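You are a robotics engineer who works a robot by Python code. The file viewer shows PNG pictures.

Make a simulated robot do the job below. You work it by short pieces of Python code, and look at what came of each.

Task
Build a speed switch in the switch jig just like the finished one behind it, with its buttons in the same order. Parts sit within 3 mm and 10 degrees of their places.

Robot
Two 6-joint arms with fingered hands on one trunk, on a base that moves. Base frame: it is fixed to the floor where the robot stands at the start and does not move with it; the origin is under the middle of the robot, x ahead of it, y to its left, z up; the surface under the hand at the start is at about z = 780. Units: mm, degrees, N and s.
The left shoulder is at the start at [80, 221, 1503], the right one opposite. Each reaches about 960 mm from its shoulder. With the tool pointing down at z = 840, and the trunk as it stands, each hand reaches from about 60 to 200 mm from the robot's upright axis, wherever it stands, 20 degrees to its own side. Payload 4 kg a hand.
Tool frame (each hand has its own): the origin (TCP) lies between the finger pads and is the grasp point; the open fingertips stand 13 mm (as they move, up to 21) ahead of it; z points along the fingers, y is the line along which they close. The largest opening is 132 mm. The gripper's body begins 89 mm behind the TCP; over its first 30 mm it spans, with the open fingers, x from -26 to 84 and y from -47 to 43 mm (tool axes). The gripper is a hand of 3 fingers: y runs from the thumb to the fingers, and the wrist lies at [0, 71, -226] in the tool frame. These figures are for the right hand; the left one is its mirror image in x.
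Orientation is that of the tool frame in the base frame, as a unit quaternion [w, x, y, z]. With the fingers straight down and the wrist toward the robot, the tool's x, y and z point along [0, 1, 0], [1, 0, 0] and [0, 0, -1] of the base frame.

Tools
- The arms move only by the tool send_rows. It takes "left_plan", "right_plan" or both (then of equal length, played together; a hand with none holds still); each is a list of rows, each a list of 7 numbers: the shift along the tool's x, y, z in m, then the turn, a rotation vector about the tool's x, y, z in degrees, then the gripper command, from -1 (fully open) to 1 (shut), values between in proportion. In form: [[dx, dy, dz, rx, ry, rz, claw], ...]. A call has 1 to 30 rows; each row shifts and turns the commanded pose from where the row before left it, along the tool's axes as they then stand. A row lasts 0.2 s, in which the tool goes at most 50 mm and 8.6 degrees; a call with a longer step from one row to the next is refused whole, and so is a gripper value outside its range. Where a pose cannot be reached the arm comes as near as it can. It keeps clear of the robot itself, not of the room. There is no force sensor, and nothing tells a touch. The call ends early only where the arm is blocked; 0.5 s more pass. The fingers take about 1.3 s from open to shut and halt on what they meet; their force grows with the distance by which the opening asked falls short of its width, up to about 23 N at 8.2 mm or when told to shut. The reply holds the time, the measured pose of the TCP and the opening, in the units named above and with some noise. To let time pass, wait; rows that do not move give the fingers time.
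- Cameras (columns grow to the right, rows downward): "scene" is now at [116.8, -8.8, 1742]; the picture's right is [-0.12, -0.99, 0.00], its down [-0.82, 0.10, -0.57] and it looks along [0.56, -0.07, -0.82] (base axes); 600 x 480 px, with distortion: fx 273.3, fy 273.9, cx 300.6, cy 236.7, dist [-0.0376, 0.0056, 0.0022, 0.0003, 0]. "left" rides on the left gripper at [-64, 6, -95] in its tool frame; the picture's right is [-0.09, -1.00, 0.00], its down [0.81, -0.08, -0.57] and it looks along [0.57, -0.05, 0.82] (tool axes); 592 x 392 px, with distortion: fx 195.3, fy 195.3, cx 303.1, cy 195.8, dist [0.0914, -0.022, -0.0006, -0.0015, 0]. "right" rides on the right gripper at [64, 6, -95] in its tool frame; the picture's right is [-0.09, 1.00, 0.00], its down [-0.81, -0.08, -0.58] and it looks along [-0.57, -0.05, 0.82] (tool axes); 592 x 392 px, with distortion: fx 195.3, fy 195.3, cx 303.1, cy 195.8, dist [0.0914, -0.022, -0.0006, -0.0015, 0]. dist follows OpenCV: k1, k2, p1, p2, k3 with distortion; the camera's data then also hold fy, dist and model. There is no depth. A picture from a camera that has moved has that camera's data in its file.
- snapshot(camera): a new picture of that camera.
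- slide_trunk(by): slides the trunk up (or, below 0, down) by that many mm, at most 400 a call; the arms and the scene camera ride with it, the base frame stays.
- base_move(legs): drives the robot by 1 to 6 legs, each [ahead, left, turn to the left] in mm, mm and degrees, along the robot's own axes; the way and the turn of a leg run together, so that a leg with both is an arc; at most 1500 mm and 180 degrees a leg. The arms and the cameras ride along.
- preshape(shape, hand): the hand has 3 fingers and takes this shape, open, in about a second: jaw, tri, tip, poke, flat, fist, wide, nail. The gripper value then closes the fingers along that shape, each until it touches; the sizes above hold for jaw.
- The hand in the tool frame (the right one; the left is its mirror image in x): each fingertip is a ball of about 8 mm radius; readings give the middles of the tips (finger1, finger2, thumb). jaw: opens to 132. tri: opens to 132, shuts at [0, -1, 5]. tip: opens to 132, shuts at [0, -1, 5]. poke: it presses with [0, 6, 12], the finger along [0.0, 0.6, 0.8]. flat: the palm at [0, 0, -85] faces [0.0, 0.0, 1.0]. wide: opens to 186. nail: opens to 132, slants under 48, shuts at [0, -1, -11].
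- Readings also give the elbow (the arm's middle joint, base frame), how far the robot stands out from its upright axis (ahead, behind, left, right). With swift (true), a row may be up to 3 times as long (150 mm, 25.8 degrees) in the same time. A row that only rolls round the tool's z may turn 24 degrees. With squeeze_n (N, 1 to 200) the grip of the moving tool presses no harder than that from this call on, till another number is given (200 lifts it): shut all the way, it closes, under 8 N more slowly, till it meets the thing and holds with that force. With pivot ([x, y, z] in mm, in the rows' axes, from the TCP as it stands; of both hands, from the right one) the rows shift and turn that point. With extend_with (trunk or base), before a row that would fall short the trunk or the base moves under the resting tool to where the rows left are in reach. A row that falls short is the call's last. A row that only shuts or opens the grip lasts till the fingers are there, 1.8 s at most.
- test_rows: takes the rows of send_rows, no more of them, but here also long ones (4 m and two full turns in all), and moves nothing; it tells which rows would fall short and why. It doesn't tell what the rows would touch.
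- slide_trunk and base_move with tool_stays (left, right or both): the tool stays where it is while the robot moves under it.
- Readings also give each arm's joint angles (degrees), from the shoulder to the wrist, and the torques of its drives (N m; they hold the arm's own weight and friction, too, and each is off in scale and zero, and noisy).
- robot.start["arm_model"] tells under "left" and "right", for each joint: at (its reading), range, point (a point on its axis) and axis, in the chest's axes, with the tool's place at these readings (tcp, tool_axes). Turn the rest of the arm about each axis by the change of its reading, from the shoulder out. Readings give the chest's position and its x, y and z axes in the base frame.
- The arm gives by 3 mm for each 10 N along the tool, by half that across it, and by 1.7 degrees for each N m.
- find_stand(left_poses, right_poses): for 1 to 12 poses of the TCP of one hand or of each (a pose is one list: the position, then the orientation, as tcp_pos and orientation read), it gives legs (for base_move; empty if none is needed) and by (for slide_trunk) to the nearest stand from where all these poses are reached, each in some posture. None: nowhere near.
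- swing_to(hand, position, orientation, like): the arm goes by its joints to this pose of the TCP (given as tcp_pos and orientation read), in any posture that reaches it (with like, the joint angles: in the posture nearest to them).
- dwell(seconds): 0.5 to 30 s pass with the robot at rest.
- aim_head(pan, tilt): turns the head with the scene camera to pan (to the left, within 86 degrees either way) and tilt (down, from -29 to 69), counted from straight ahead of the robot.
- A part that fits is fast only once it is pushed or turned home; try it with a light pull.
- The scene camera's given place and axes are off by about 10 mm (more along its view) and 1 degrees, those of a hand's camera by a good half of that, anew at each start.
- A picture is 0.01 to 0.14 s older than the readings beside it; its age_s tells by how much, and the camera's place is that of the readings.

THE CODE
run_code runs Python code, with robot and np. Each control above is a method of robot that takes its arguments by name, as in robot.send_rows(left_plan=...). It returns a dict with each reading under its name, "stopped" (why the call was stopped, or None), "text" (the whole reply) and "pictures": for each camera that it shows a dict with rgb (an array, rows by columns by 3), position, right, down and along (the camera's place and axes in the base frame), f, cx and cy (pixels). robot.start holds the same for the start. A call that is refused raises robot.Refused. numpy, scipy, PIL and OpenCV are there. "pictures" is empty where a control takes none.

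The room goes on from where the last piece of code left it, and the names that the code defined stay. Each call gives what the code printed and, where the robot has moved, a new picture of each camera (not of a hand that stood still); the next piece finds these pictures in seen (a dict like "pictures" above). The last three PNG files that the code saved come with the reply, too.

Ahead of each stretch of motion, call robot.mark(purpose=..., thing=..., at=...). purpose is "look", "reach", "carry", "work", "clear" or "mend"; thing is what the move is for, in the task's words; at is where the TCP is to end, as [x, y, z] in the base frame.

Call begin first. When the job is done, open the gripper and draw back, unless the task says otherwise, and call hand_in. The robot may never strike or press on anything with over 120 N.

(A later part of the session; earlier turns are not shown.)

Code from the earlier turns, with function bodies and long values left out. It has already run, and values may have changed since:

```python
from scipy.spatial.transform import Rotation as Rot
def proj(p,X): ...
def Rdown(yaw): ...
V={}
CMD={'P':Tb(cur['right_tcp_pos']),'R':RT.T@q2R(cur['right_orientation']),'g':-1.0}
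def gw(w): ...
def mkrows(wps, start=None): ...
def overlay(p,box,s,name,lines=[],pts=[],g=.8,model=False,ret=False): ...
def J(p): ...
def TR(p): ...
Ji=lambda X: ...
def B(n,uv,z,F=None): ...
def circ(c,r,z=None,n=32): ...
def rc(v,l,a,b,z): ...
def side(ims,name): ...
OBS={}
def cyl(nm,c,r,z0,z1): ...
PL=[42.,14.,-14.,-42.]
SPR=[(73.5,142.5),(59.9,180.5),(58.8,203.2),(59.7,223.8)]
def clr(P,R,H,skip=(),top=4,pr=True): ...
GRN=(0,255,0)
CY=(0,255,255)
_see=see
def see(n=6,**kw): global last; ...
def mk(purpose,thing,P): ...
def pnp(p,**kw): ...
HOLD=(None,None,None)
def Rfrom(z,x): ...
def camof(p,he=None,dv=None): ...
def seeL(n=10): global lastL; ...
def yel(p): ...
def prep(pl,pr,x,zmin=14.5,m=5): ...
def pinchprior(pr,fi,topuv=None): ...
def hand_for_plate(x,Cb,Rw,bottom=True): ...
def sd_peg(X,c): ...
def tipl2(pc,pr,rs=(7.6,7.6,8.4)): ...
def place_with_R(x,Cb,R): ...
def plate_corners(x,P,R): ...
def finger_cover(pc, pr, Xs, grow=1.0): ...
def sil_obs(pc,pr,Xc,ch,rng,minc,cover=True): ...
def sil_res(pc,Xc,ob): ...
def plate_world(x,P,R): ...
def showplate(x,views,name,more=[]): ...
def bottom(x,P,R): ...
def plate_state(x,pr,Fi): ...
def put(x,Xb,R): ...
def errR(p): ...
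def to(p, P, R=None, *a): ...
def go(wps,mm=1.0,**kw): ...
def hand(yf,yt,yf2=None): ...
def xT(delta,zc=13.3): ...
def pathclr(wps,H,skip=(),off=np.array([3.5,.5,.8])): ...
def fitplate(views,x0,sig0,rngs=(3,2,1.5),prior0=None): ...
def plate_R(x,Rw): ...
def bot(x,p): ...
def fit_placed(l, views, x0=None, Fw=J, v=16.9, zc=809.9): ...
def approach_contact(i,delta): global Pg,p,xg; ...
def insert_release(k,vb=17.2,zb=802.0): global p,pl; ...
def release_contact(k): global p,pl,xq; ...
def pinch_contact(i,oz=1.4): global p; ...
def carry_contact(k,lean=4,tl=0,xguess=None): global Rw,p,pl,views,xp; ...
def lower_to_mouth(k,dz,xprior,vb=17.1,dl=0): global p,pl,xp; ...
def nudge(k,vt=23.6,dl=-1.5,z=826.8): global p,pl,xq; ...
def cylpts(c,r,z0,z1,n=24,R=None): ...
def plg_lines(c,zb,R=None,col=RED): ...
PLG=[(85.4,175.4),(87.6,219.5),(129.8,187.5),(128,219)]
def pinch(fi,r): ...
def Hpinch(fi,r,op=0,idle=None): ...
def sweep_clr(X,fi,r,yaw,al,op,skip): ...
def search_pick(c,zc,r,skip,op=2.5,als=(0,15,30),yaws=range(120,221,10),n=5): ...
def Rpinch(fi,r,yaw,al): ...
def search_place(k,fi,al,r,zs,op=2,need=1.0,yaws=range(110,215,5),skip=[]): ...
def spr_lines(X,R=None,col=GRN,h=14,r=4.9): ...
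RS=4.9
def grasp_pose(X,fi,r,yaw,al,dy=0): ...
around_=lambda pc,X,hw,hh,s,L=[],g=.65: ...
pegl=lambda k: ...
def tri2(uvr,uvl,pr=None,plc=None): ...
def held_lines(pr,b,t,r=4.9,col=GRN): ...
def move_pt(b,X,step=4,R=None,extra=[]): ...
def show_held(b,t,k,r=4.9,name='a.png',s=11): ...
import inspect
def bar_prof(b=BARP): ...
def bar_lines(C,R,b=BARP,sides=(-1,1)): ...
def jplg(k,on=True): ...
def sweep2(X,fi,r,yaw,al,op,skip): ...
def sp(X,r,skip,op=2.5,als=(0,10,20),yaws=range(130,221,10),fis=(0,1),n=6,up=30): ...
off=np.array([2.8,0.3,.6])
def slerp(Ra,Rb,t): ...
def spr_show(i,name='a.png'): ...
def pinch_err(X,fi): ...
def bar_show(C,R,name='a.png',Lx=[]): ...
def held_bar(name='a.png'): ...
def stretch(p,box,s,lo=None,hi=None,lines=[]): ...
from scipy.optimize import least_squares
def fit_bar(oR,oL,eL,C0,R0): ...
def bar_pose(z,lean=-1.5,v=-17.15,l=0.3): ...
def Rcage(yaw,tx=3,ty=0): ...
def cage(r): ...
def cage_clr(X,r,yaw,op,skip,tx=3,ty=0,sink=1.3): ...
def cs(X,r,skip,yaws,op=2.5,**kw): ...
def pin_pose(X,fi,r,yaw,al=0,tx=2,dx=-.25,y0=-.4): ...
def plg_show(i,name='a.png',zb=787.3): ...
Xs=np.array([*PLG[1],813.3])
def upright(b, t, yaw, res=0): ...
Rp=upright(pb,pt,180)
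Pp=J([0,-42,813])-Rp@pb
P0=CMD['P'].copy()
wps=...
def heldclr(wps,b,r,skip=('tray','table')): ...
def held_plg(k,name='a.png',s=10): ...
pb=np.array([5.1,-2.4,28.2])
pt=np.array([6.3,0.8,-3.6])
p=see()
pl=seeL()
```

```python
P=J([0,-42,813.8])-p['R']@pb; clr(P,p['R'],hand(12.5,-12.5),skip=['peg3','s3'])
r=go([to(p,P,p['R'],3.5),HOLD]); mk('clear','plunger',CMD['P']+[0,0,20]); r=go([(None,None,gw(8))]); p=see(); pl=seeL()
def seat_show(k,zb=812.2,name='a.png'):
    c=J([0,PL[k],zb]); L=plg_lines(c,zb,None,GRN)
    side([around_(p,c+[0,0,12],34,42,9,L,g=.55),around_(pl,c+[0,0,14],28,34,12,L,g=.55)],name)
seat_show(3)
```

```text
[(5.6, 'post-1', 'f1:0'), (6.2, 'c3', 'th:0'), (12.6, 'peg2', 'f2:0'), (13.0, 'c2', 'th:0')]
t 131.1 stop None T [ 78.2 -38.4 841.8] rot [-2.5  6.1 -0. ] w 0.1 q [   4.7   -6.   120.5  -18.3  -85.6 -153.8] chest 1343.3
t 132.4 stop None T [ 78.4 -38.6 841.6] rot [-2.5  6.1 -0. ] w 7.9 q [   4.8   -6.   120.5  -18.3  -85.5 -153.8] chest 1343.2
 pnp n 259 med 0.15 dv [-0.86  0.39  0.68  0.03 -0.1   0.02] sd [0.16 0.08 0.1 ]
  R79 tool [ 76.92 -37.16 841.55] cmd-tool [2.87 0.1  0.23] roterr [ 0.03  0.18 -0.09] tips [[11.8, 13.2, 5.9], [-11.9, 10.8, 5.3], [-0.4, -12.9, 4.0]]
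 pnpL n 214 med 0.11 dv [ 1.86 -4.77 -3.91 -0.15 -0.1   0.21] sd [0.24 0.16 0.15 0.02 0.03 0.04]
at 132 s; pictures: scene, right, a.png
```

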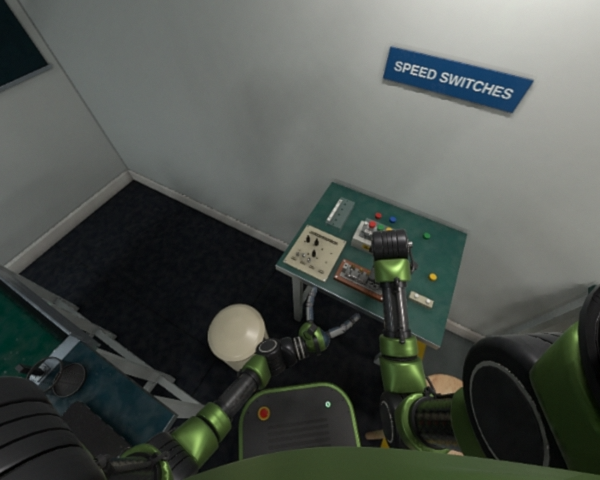

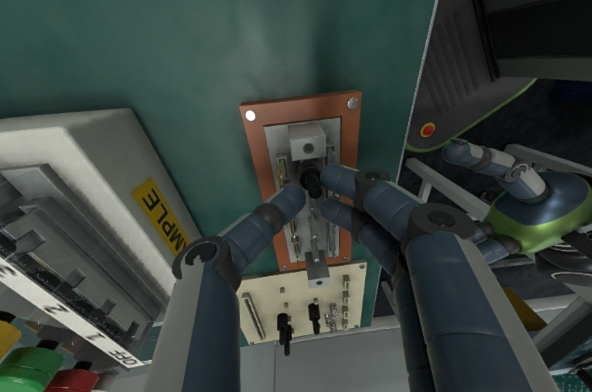

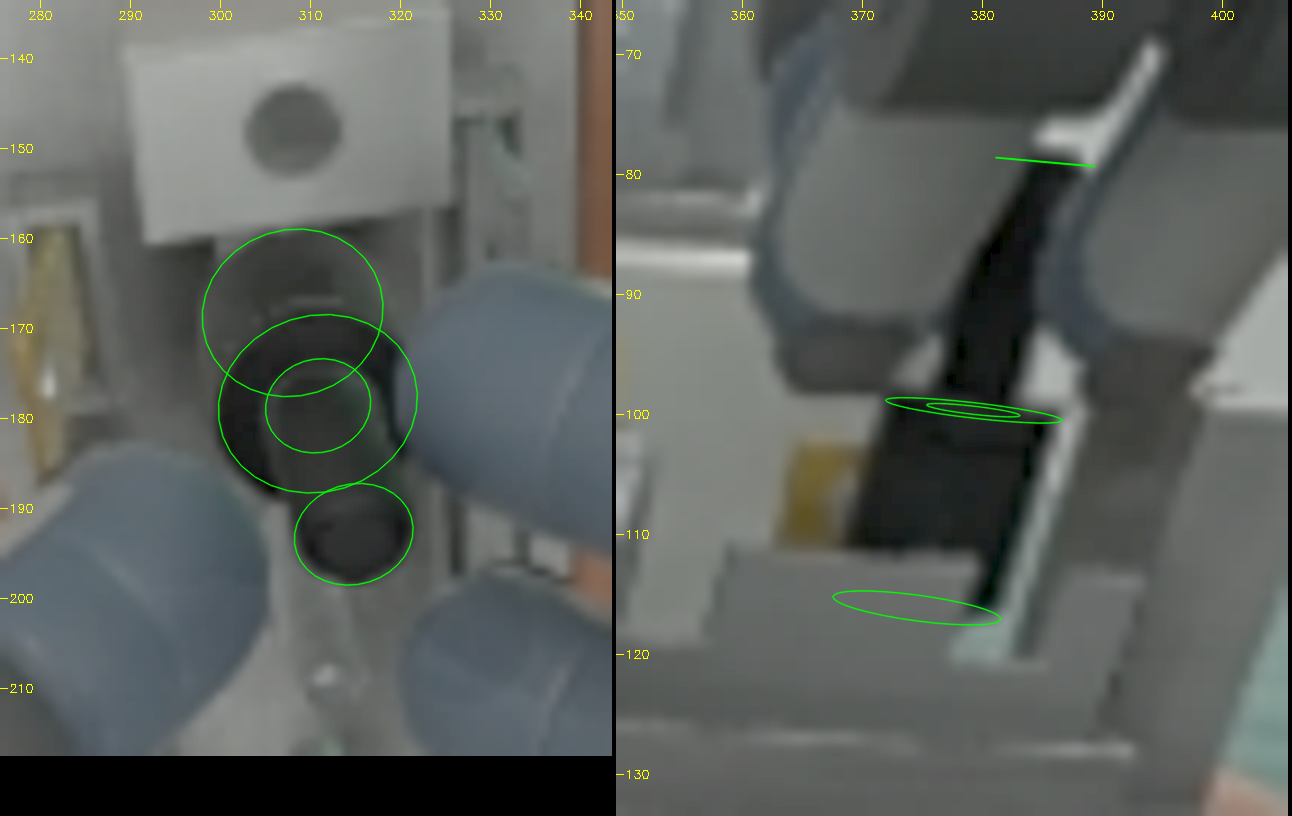

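```python
jplg(3)
L=[]
for j in (1,2,3): L+=spr_lines([*SPR[j],787.3])
side([overlay(V['R74'],(320,78,375,175),9,None,L,g=.7,ret=True),overlay(V['R75'],(320,78,380,175),9,None,L,g=.7,ret=True)],'a.png')
print('S3'); cs([*SPR[3],798],4.9,['ts3'],range(155,190,5),op=2.5,sink=2.5)
print('S2'); cs([*SPR[2],798],4.9,['ts2'],range(140,220,10),op=2.5,sink=2.5)
print('place k2'); cs(J([0,-14,831]),4.9,['peg2'],range(140,210,10),op=2,sink=2.5)
```

```text
S3
   155 17 [(-3.1, 'ts2', 'th'), (-1.7, 'trim3', 'f1'), (2.5, 'tray', 'th')]
   160 19 [(-1.7, 'ts2', 'th'), (-0.7, 'trim3', 'f1'), (2.2, 'tpega3', 'th')]
   165 22 [(-0.4, 'ts2', 'th'), (0.4, 'trim3', 'f1'), (1.0, 'tpega3', 'th')]
   170 24 [(-0.1, 'tpega3', 'th'), (0.8, 'ts2', 'th'), (1.2, 'trim3', 'f2')]
   175 27 [(-1.1, 'tpega3', 'th'), (0.2, 'ts2', 'f1'), (0.4, 'trim3', 'f2')]
   180 29 [(-1.9, 'tpega3', 'th'), (-0.9, 'ts2', 'f1'), (-0.2, 'trim3', 'f2')]
   185 32 [(-2.5, 'tpega3', 'th'), (-1.9, 'ts2', 'f1'), (-1.0, 'trim3', 'f2')]
S2
   140 9 [(-4.0, 'ts3', 'f2'), (-3.8, 'tpega2', 'th'), (0.9, 'tps0', 'th')]
   150 14 [(-6.4, 'ts3', 'f2'), (-3.2, 'tpega2', 'th'), (2.5, 'tray', 'th')]
   160 20 [(-7.2, 'ts3', 'f2'), (-1.4, 'tpega2', 'th'), (2.5, 'tray', 'th')]
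   170 25 [(-8.8, 'ts3', 'f2'), (0.8, 'tpega2', 'th'), (2.5, 'tray', 'th')]
   180 30 [(-8.7, 'ts3', 'f2'), (2.5, 'tray', 'th'), (2.6, 'tpega2', 'th')]
   190 34 [(-7.2, 'ts3', 'f2'), (1.2, 'ts1', 'f1'), (1.8, 'tpega2', 'f1')]
   200 26 [(-6.5, 'ts3', 'f2'), (-0.1, 'ts1', 'f1'), (0.1, 'tpega2', 'f1')]
   210 16 [(-5.9, 'ts3', 'f2'), (-1.3, 'tpega2', 'f1'), (-0.5, 'ts1', 'f1')]
place k2
   140 10 [(1.5, 'c2', 'th'), (6.7, 'c3', 'th'), (6.7, 'jpb3', 'th')]
   150 16 [(0.3, 'c2', 'th'), (5.5, 'jpb3', 'f1'), (7.0, 'peg1', 'f2')]
   160 21 [(-0.0, 'c2', 'th'), (3.9, 'jpb3', 'f1'), (6.7, 'jps3', 'f1')]
   170 25 [(-0.1, 'c2', 'th'), (2.7, 'jpb3', 'f1'), (5.4, 'jps3', 'f1')]
   180 21 [(-0.1, 'c2', 'th'), (2.0, 'jpb3', 'f1'), (4.7, 'jps3', 'f1')]
   190 11 [(-0.1, 'c2', 'th'), (1.6, 'jpb3', 'f1'), (3.9, 'jps3', 'f1')]
   200 1 [(-0.0, 'c2', 'th'), (0.8, 'jpb3', 'f1'), (2.3, 'jps3', 'f1')]
at 132 s; pictures: a.png
```

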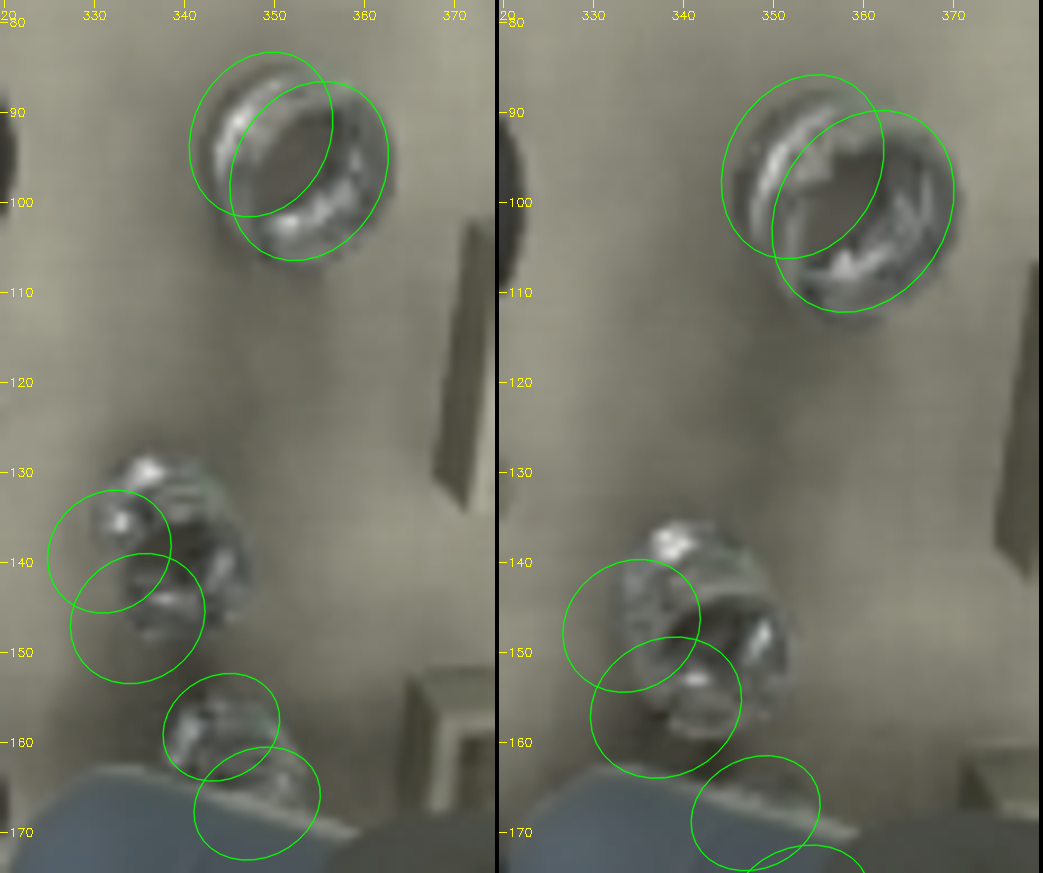

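```python
print(B('R74',(339.9,142.2),801.3),B('R75',(343.6,151.7),801.3),B('R74',(354.6,97.3),801.3),B('R75',(360.5,101.8),801.3))
SPR[2]=tuple(((B('R74',(339.9,142.2),801.3)+B('R75',(343.6,151.7),801.3))/2)[:2]); SPR[1]=(59.4,179.8)
for j in (1,2,3): cyl('ts%d'%j,SPR[j],4.9,787,801.3)
print('S3'); cs([*SPR[3],798.3],4.9,['ts3'],range(150,190,5),op=2.2,sink=2.5)
print('S2 two-ball'); o=sp([*SPR[2],798],RS,['ts2'],op=2,als=(0,5,10,15),yaws=range(130,221,5),n=10)
print('S3 two-ball'); o=sp([*SPR[3],798.5],RS,['ts3'],op=2,als=(0,5,10,15),yaws=range(130,221,5),n=5)
```

```text
[ 66.71 204.74 801.3 ] [ 66.82 204.72 801.3 ] [ 59.13 179.8  801.3 ] [ 59.28 179.73 801.3 ]
S3
   150 14 [(-2.1, 'trim3', 'f1'), (-0.7, 'ts2', 'th'), (2.8, 'tray', 'th')]
   155 16 [(-1.3, 'trim3', 'f1'), (0.7, 'ts2', 'th'), (2.8, 'tray', 'th')]
   160 19 [(-0.3, 'trim3', 'f1'), (1.5, 'ts2', 'f1'), (2.4, 'tpega3', 'th')]
   165 22 [(0.5, 'ts2', 'f1'), (0.7, 'trim3', 'f1'), (1.3, 'tpega3', 'th')]
   170 24 [(-0.6, 'ts2', 'f1'), (0.2, 'tpega3', 'th'), (1.6, 'trim3', 'f2')]
   175 27 [(-1.5, 'ts2', 'f1'), (-0.7, 'tpega3', 'th'), (0.8, 'trim3', 'f2')]
   180 29 [(-2.5, 'ts2', 'f1'), (-1.5, 'tpega3', 'th'), (0.2, 'trim3', 'f2')]
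   185 31 [(-3.3, 'ts2', 'f1'), (-2.1, 'tpega3', 'th'), (-0.5, 'trim3', 'f2')]
S2 two-ball
   ('f1', 130, 0, 3, [(-3.1, 'tpega2'), (-2.4, 'tps0')])
   ('f1', 215, 0, 12, [(-3.1, 'ts3'), (-2.2, 'ts1')])
   ('f1', 215, 5, 11, [(-3.1, 'ts3'), (-2.5, 'ts1')])
   ('f2', 220, 15, 4, [(-3.0, 'ts1'), (-0.7, 'trim2')])
   ('f1', 135, 5, 8, [(-3.3, 'ts3'), (-2.9, 'tpega2')])
   ('f1', 215, 10, 10, [(-3.2, 'ts3'), (-2.7, 'ts1')])
   ('f1', 135, 0, 6, [(-3.5, 'ts3'), (-2.8, 'tpega2')])
   ('f1', 215, 15, 9, [(-3.2, 'ts3'), (-2.9, 'ts1')])
   ('f2', 160, 5, 16, [(-3.4, 'ts3'), (-3.1, 'tpega2')])
   ('f1', 220, 0, 6, [(-3.6, 'ts1'), (-1.8, 'trim2')])
S3 two-ball
   ('f1', 200, 15, 28, [(0.1, 'trim3'), (1.6, 'tpega3')])
   ('f1', 205, 15, 22, [(0.1, 'trim3'), (1.6, 'trim2')])
   ('f1', 210, 15, 17, [(-0.3, 'trim3'), (1.4, 'trim2')])
   ('f1', 195, 15, 33, [(-0.4, 'trim3'), (0.6, 'tpega3')])
   ('f1', 215, 15, 11, [(-0.7, 'trim3'), (1.5, 'ts2')])
at 132 s; pictures: none, as the robot has not moved
```

```python
Xs=np.array([*SPR[3],798.3]); o,Pg,Rg=cage_clr(Xs,4.9,163,2.2,['ts3'],tx=3.5); print(o,Pg,cage(4.9))
P0=CMD['P'].copy(); R0=CMD['R']
mk('reach','spring',Pg)
wps=[(P0+[0,0,8],None,None,8),(P0+[0,2,21],None,None,14),(P0+[-2,30,26],slerp(R0,Rg,.15),gw(9),30),(Pg+off+[0,-50,52],Rg,gw(9),48),(Pg+off+[0,-12,36],Rg,gw(5.4),42),(Pg+off+[0,0,24],Rg,None,18),(Pg+off+[0,0,14],Rg,None,10)]
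pathclr(wps,hand(12.5,-12.5))
r=go(wps); p=see(); pl=seeL(); print(p['P']-Pg); spr_show(3)
```

```text
[(0.4, 'trim3', 'f1'), (1.6, 'tpega3', 'th'), (2.0, 'ts2', 'f1')] [ 64.97 221.94 802.43] (array([0.  , 4.32, 4.4 ]), np.float64(8.47906228862918), np.float64(-9.079062288629178))
clear [1.5, 8.3, 24.6, 23.9, 20.9, 45.2, 22.9, 23.3, 14.7, 6.8] margin [18, 18, 23, 22, 20, 19, 17, 20, 22, 23]
t 135.1 stop None T [ 66.6 222.3 817.5] rot [  0.5   3.6 -17.1] w 4.7 q [ -23.7   19.9   83.8  -35.2  -92.8 -109.4] chest 1342.8
 pnp n 49 med 0.04 dv [ 0.02  0.    0.83 -0.01 -0.02  0.02] sd [0.19 0.7  0.14]
  R80 tool [ 64.83 224.29 816.2 ] cmd-tool [ 2.93 -2.05  0.83] roterr [ 0.    0.26 -0.05] tips [[11.9, 11.0, 4.9], [-11.7, 9.7, 5.2], [0.1, -11.5, 4.7]]
 pnpL n 235 med 0.12 dv [ 1.82 -4.46 -3.96 -0.14 -0.11  0.24] sd [0.23 0.16 0.14 0.02 0.03 0.04]
[-0.13  2.35 13.77]
at 135 s; pictures: scene, right, a.png
```

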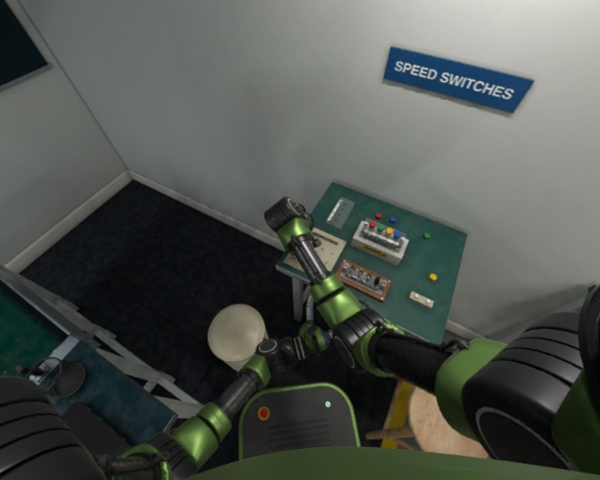

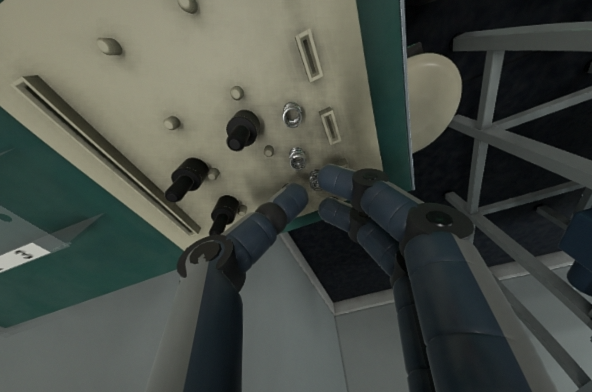

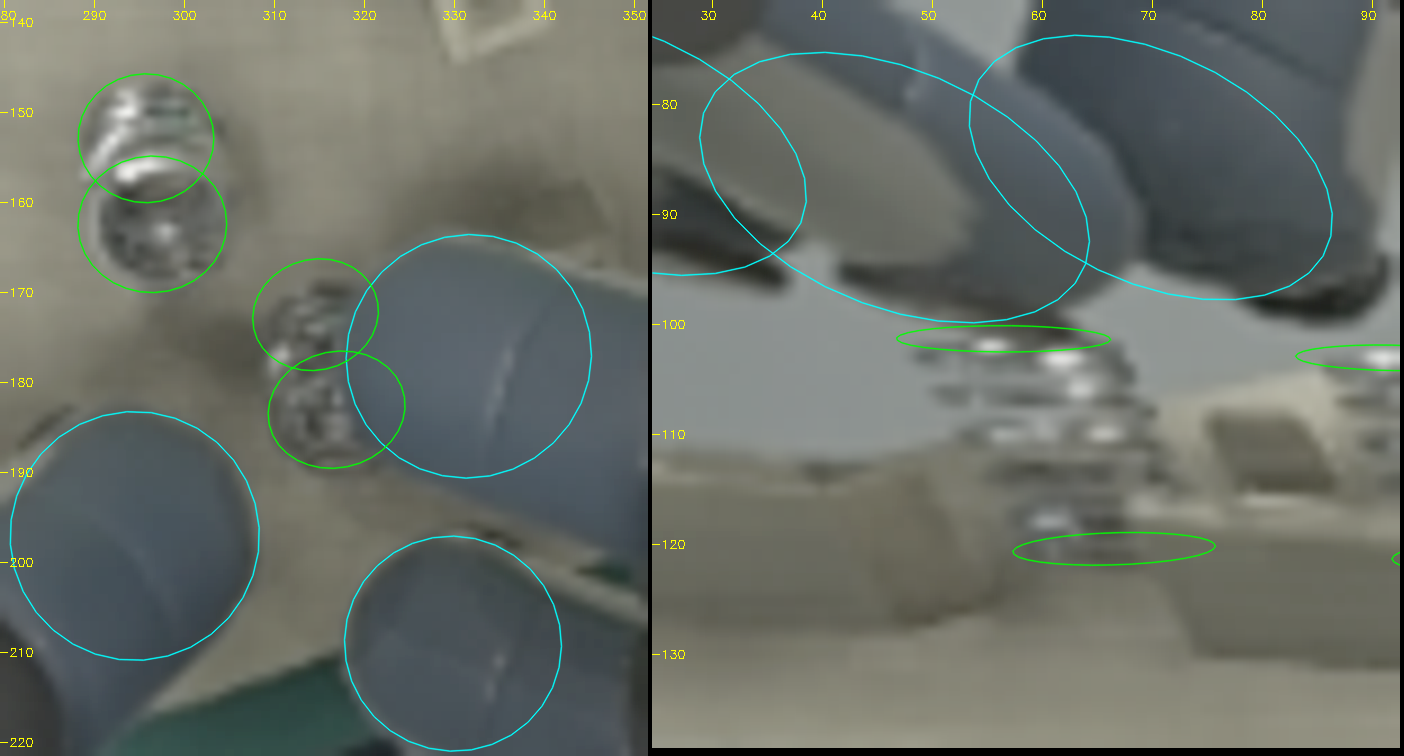

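```python
def tray_lines():
    L=[]
    for j in (1,2,3):
        if 'ts%d'%j in OBS: L+=spr_lines([*SPR[j],787.3])
    for i,c in enumerate(PLG):
        if 'tpb%d'%i in OBS: L+=plg_lines(c,787.3)
    L+=[(np.array([TR(x) for x in rc(-61.6,l,3.3,8.9,796)]),CY) for l in (-51,-17,17,51)]
    L+=[(np.array([TR(x) for x in rc(62.3,0.6,4.1,56.3,793.5)]),CY)]
    return L
overlay(p,(150,20,360,240),5,'a.png',tray_lines(),g=.7)
overlay(V['R62'],(150,50,360,270),5,'b.png',tray_lines(),g=.7)
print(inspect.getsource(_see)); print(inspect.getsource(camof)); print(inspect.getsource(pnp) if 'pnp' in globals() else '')
```

```text
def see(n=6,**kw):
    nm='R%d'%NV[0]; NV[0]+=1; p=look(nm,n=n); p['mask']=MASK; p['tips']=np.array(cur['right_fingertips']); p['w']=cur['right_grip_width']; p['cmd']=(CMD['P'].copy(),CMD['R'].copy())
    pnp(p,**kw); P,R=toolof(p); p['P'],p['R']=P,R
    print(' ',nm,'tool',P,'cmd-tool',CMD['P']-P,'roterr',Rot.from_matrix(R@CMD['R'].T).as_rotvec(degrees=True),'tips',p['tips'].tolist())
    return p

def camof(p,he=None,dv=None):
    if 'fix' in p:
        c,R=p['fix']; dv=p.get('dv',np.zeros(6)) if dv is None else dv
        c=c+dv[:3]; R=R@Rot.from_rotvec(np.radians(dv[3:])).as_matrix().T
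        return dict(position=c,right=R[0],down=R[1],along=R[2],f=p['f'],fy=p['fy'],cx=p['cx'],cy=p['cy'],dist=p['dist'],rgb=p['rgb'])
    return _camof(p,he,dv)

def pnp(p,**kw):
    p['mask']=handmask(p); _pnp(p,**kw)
at 135 s; pictures: a.png, b.png
```

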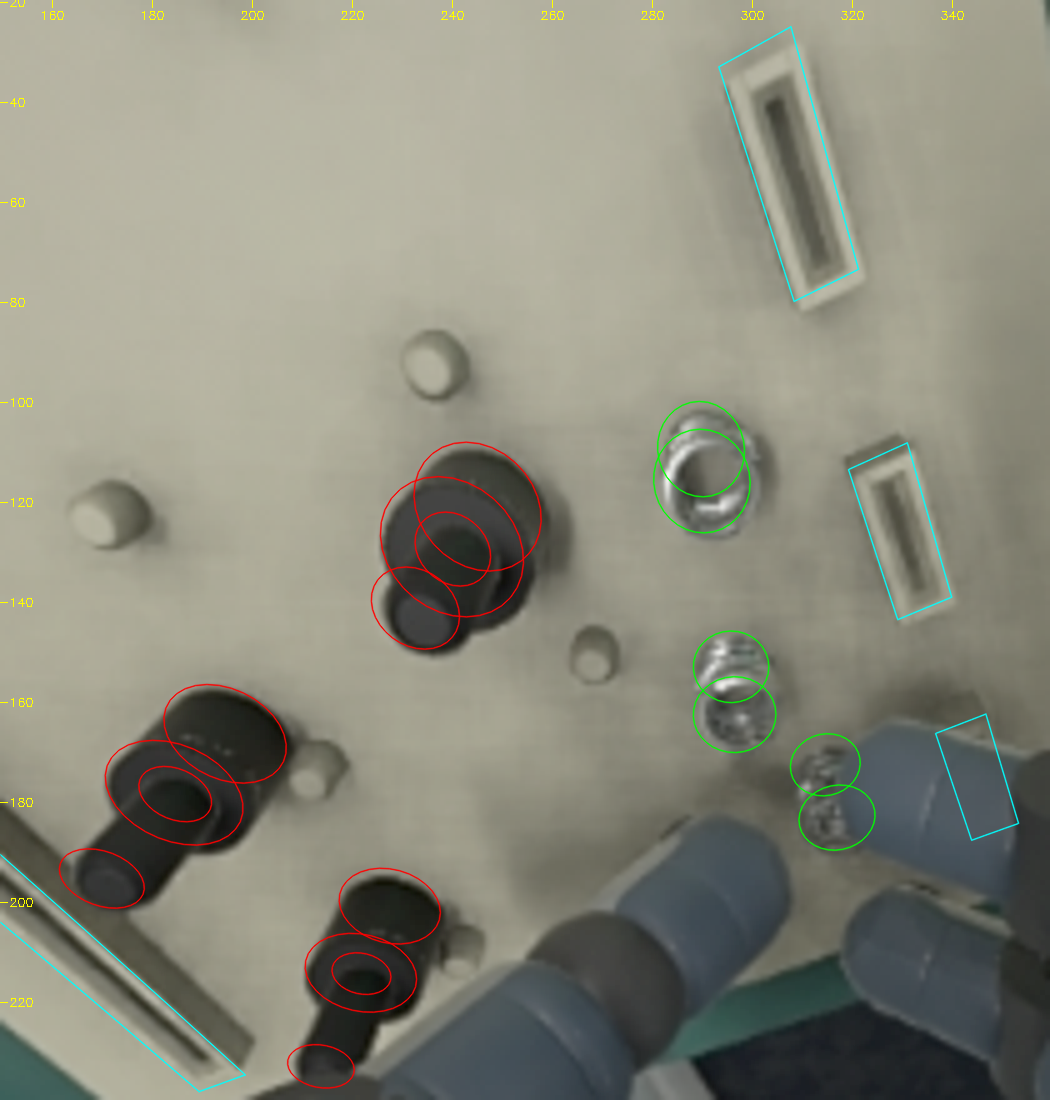

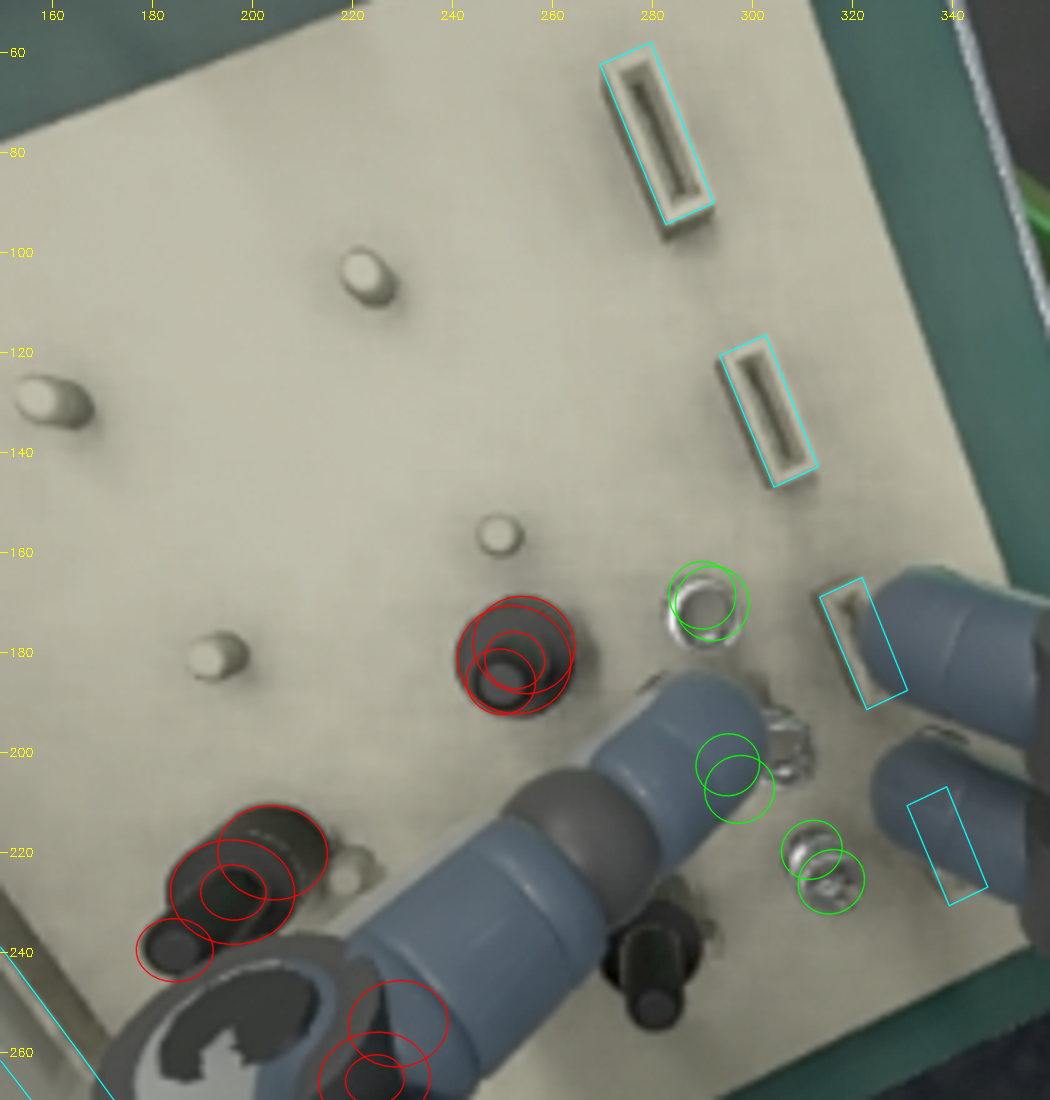

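```python
def shift(p,d):
    # correct the camera fix of this picture by d (table frame)
    p['P']=p['P']+np.array(d); p['dv']=p['dv'].copy(); 
    c0=camof(p)['position'].copy(); Jm=np.zeros((3,3))
    for i in range(3):
        e=np.zeros(6); e[i]=1; Jm[:,i]=camof(p,dv=p['dv']+e)['position']-c0
    p['dv'][:3]+=np.linalg.solve(Jm,d)
def refit(p,obs,sz=.5):
    def f(d):
        c=dict(camof(p)); c['position']=c['position']+d
        return np.r_[np.concatenate([proj(c,np.array(X,float))-uv for X,uv in obs])/.4,d[2]/sz,d[:2]/1.5]
    s=least_squares(f,np.zeros(3)); print('refit',s.x.round(2),(s.fun[:-3]*.4).round(1)); shift(p,s.x)
refit(p,[((*PLG[0],819.3),(234.3,142.8)),((*PLG[2],819.3),(171.4,195.6)),((*SPR[1],801.3),(291.3,116.8)),((*SPR[2],801.3),(296.8,162.8)),(TR([-61.6,-17,796]),(308.6,54.6)),(TR([-61.6,17,796]),(330.2,126.8))])
print(p['P']-Pg)
r=go([to(p,Pg+[0,0,6],Rg,4)]); p=see(); pl=seeL(); print(p['P']-Pg); spr_show(3); overlay(p,(150,20,360,240),4.5,'b.png',tray_lines(),g=.7)
```

```text
refit [ 0.28 -0.44  0.14] [-0.4 -0.9 -0.1  0.  -0.5 -0.2  0.4  0.2  0.3  0.6  0.4  0.4]
[ 0.15  1.91 13.91]
t 136.1 stop None T [ 66.1 220.  808.2] rot [  0.4   3.6 -17.3] w 4.7 q [ -23.5   19.4   83.1  -35.1  -91.9 -108.9] chest 1342.8
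 pnp n 47 med 0.05 dv [-1.25 -0.46  0.2   0.01  0.02 -0.01] sd [0.19 0.41 0.14]
  R81 tool [ 65.15 220.6  808.  ] cmd-tool [ 2.46 -0.26  1.12] roterr [-0.16  0.53 -0.2 ] tips [[11.9, 11.0, 4.9], [-11.7, 9.7, 5.2], [0.1, -11.5, 4.7]]
 pnpL n 230 med 0.11 dv [ 1.83 -4.5  -3.9  -0.15 -0.12  0.23] sd [0.23 0.16 0.14 0.03 0.03 0.04]
[ 0.19 -1.34  5.57]
at 136 s; pictures: scene, right, a.png, b.png
```

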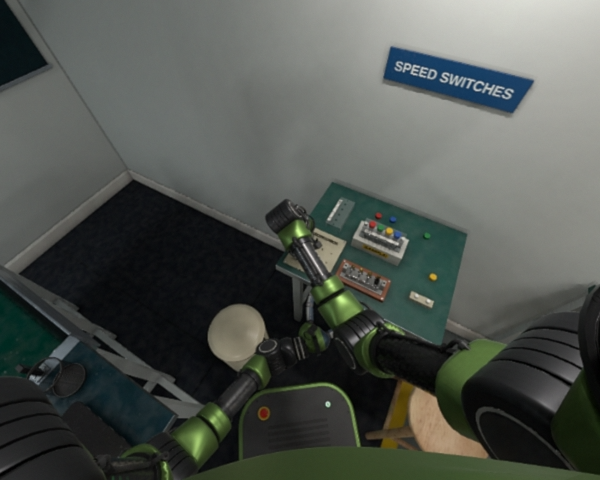

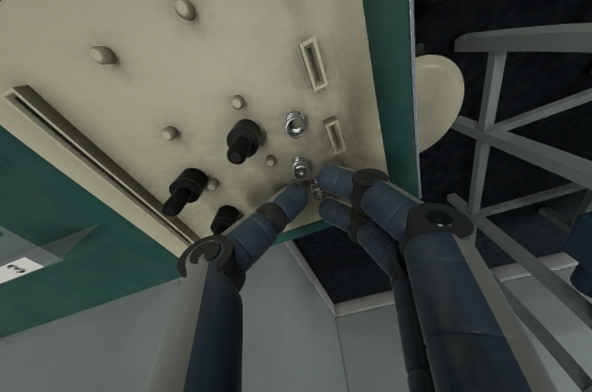

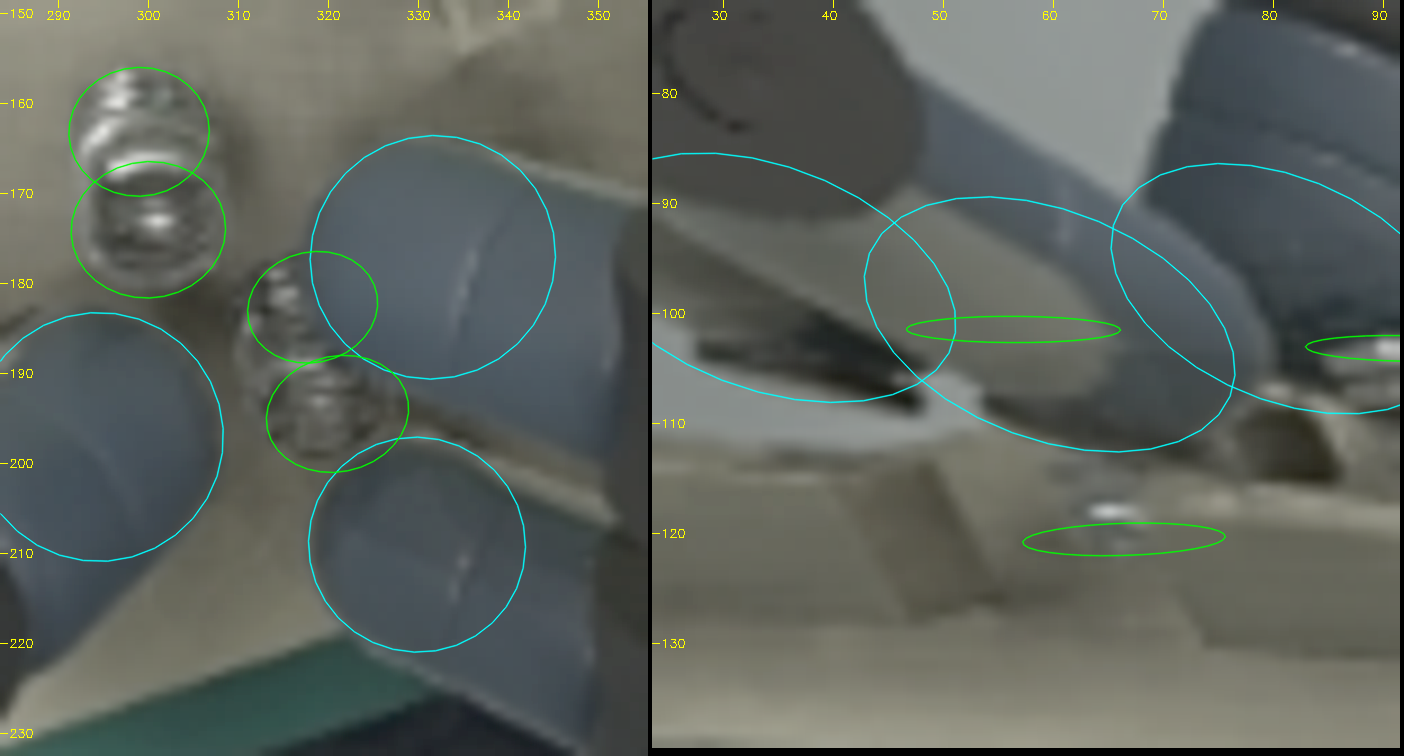

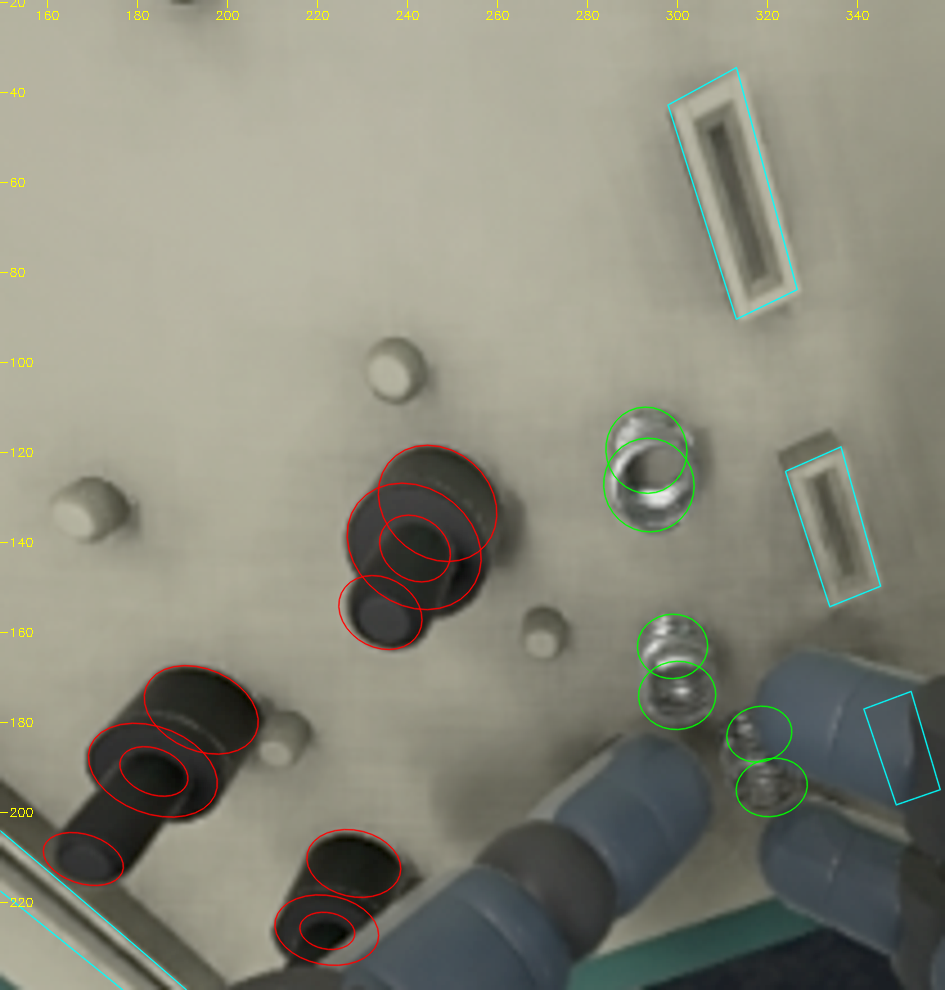

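```python
side([stretch(p,(304,170,336,208),18,lo=50,hi=150),stretch(V['R80'],(300,160,332,198),18,lo=50,hi=150)],'a.png')
side([stretch(pl,(45,100,85,130),16,lo=60,hi=170),stretch(V[list(V)[-3]],(45,100,85,130),16,lo=60,hi=170)],'b.png')
```

```text
at 136 s; pictures: a.png, b.png
```

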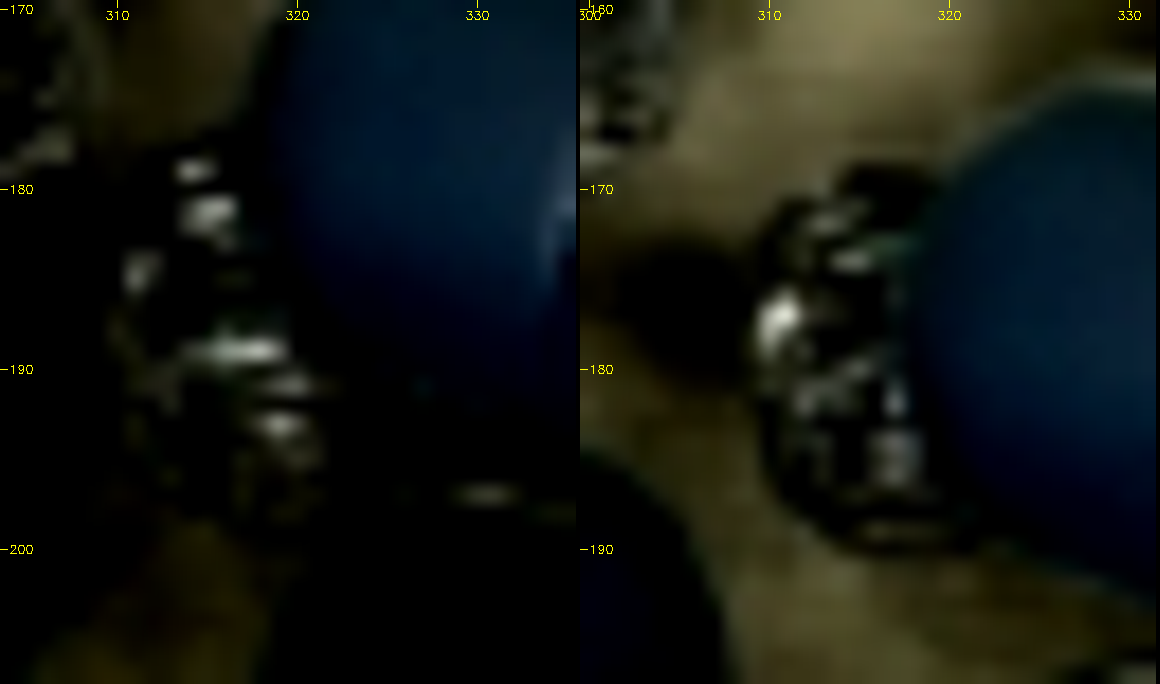

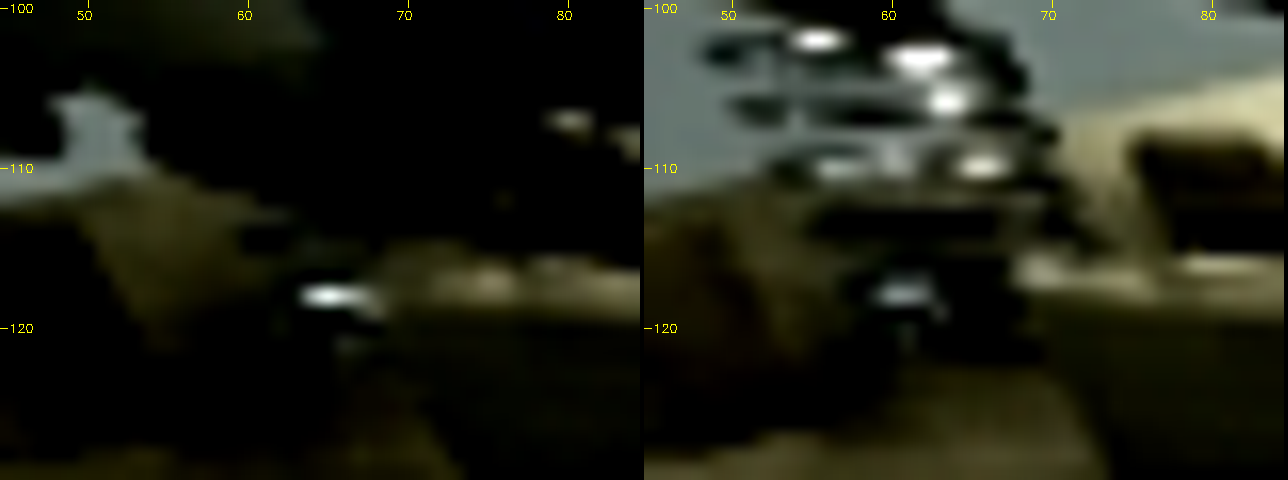

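```python
SPR[3]=(61.6,222.1); cyl('ts3',SPR[3],4.9,787,801.3); Xs=np.array([*SPR[3],798.3])
tgt=p['P']+[0.3,0.2,-5.4]; clr(tgt,p['R'],hand(10.6,-11.5),top=6)
r=go([to(p,tgt,p['R'],2.8)]); p=see(); pl=seeL(); print(p['P']-tgt,'spring in tool',p['R'].T@(Xs-p['P'])); spr_show(3)
```

```text
[(1.0, 'ts3', 'f2:0'), (1.6, 'trim3', 'f1:1'), (2.4, 'tpega3', 'th:0'), (2.4, 'ts2', 'th:0'), (2.8, 'tray', 'th:0'), (3.4, 'trim2', 'f1:0')]
t 136.9 stop None T [ 67.4 218.8 803.1] rot [  0.5   3.7 -17.3] w 4.7 q [ -23.4   19.3   82.4  -35.1  -91.1 -108.4] chest 1342.8
 pnp n 47 med 0.05 dv [-0.77 -0.22 -0.04  0.01  0.02 -0.02] sd [0.18 0.31 0.14]
  R82 tool [ 65.62 220.18 802.57] cmd-tool [2.29 0.36 1.15] roterr [-0.08  0.44 -0.14] tips [[11.9, 11.0, 4.9], [-11.7, 9.7, 5.2], [0.1, -11.5, 4.7]]
 pnpL n 227 med 0.11 dv [ 1.83 -4.45 -3.96 -0.15 -0.12  0.23] sd [0.24 0.17 0.14 0.03 0.03 0.04]
[ 0.17 -0.62 -0.03] spring in tool [-0.67  4.13  4.54]
at 137 s; pictures: scene, right, a.png
```

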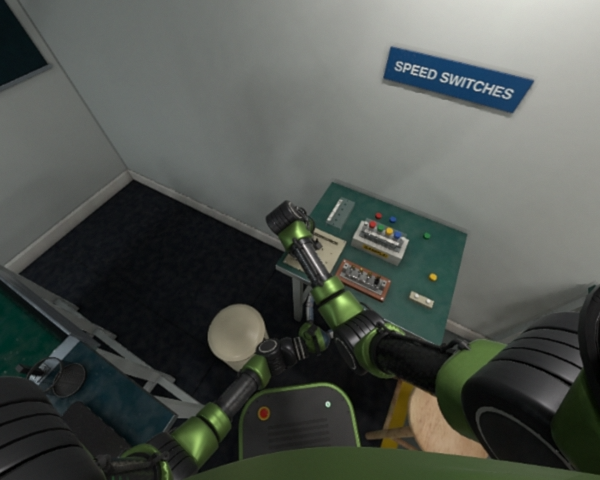

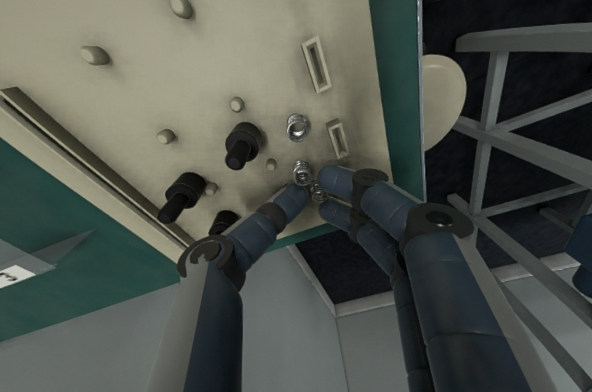

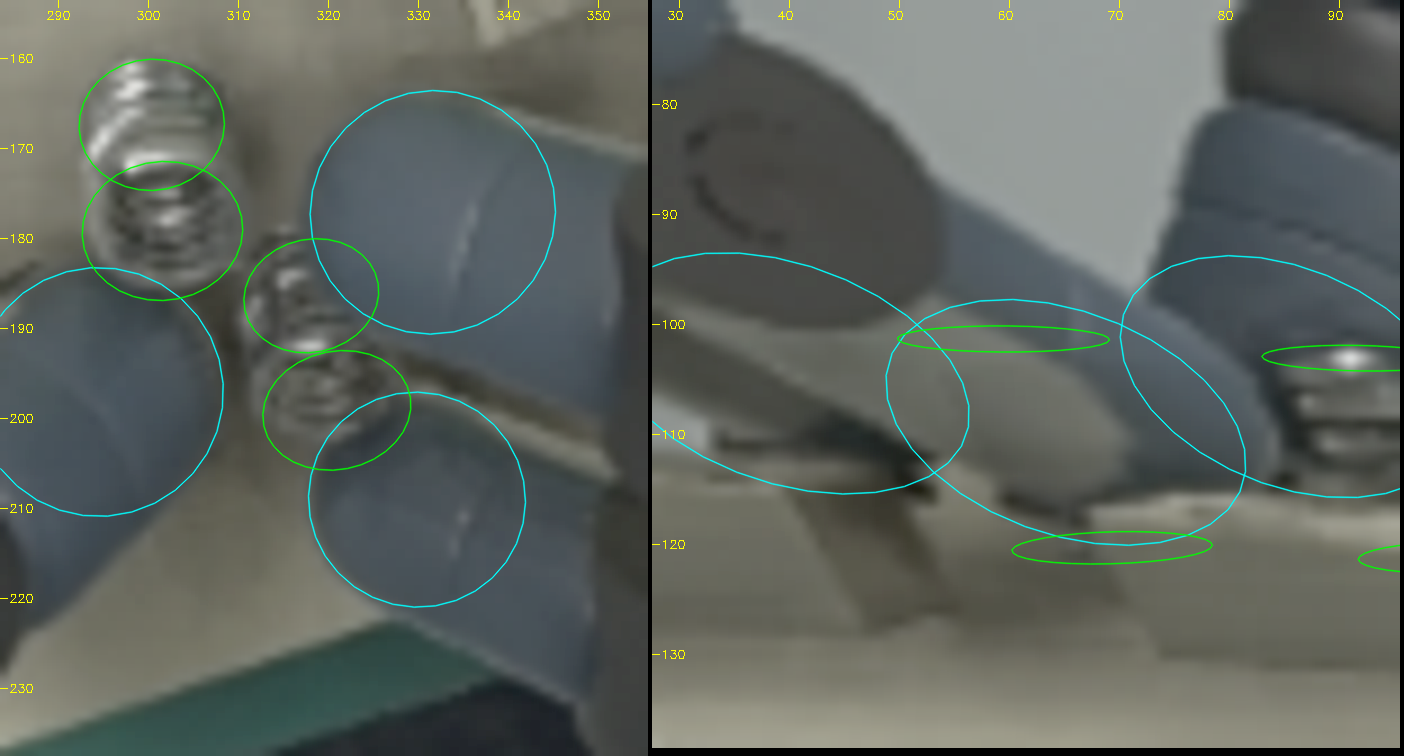

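```python
r=go([(None,None,1.0)],squeeze_n=2.5); p=see(); pl=seeL(); spr_show(3)
side([overlay(p,(290,160,345,220),13,None,[],g=.55,ret=True)],'b.png')
```

```text
t 138.0 stop None T [ 67.2 219.1 803.1] rot [  0.5   3.7 -17.3] w 0.0 q [ -23.5   19.3   82.3  -35.1  -91.1 -108.4] chest 1342.8
 pnp n 47 med 0.05 dv [-0.82 -0.24 -0.1   0.01  0.02 -0.02] sd [0.18 0.49 0.14]
  R83 tool [ 65.32 220.49 802.5 ] cmd-tool [2.59 0.04 1.21] roterr [-0.08  0.44 -0.14] tips [[12.7, 6.4, 5.8], [-11.6, 5.8, 5.6], [0.3, -4.9, 3.6]]
 pnpL n 227 med 0.11 dv [ 1.84 -4.42 -3.97 -0.16 -0.12  0.23] sd [0.24 0.16 0.14 0.03 0.03 0.04]
at 138 s; pictures: scene, right, a.png, b.png
```

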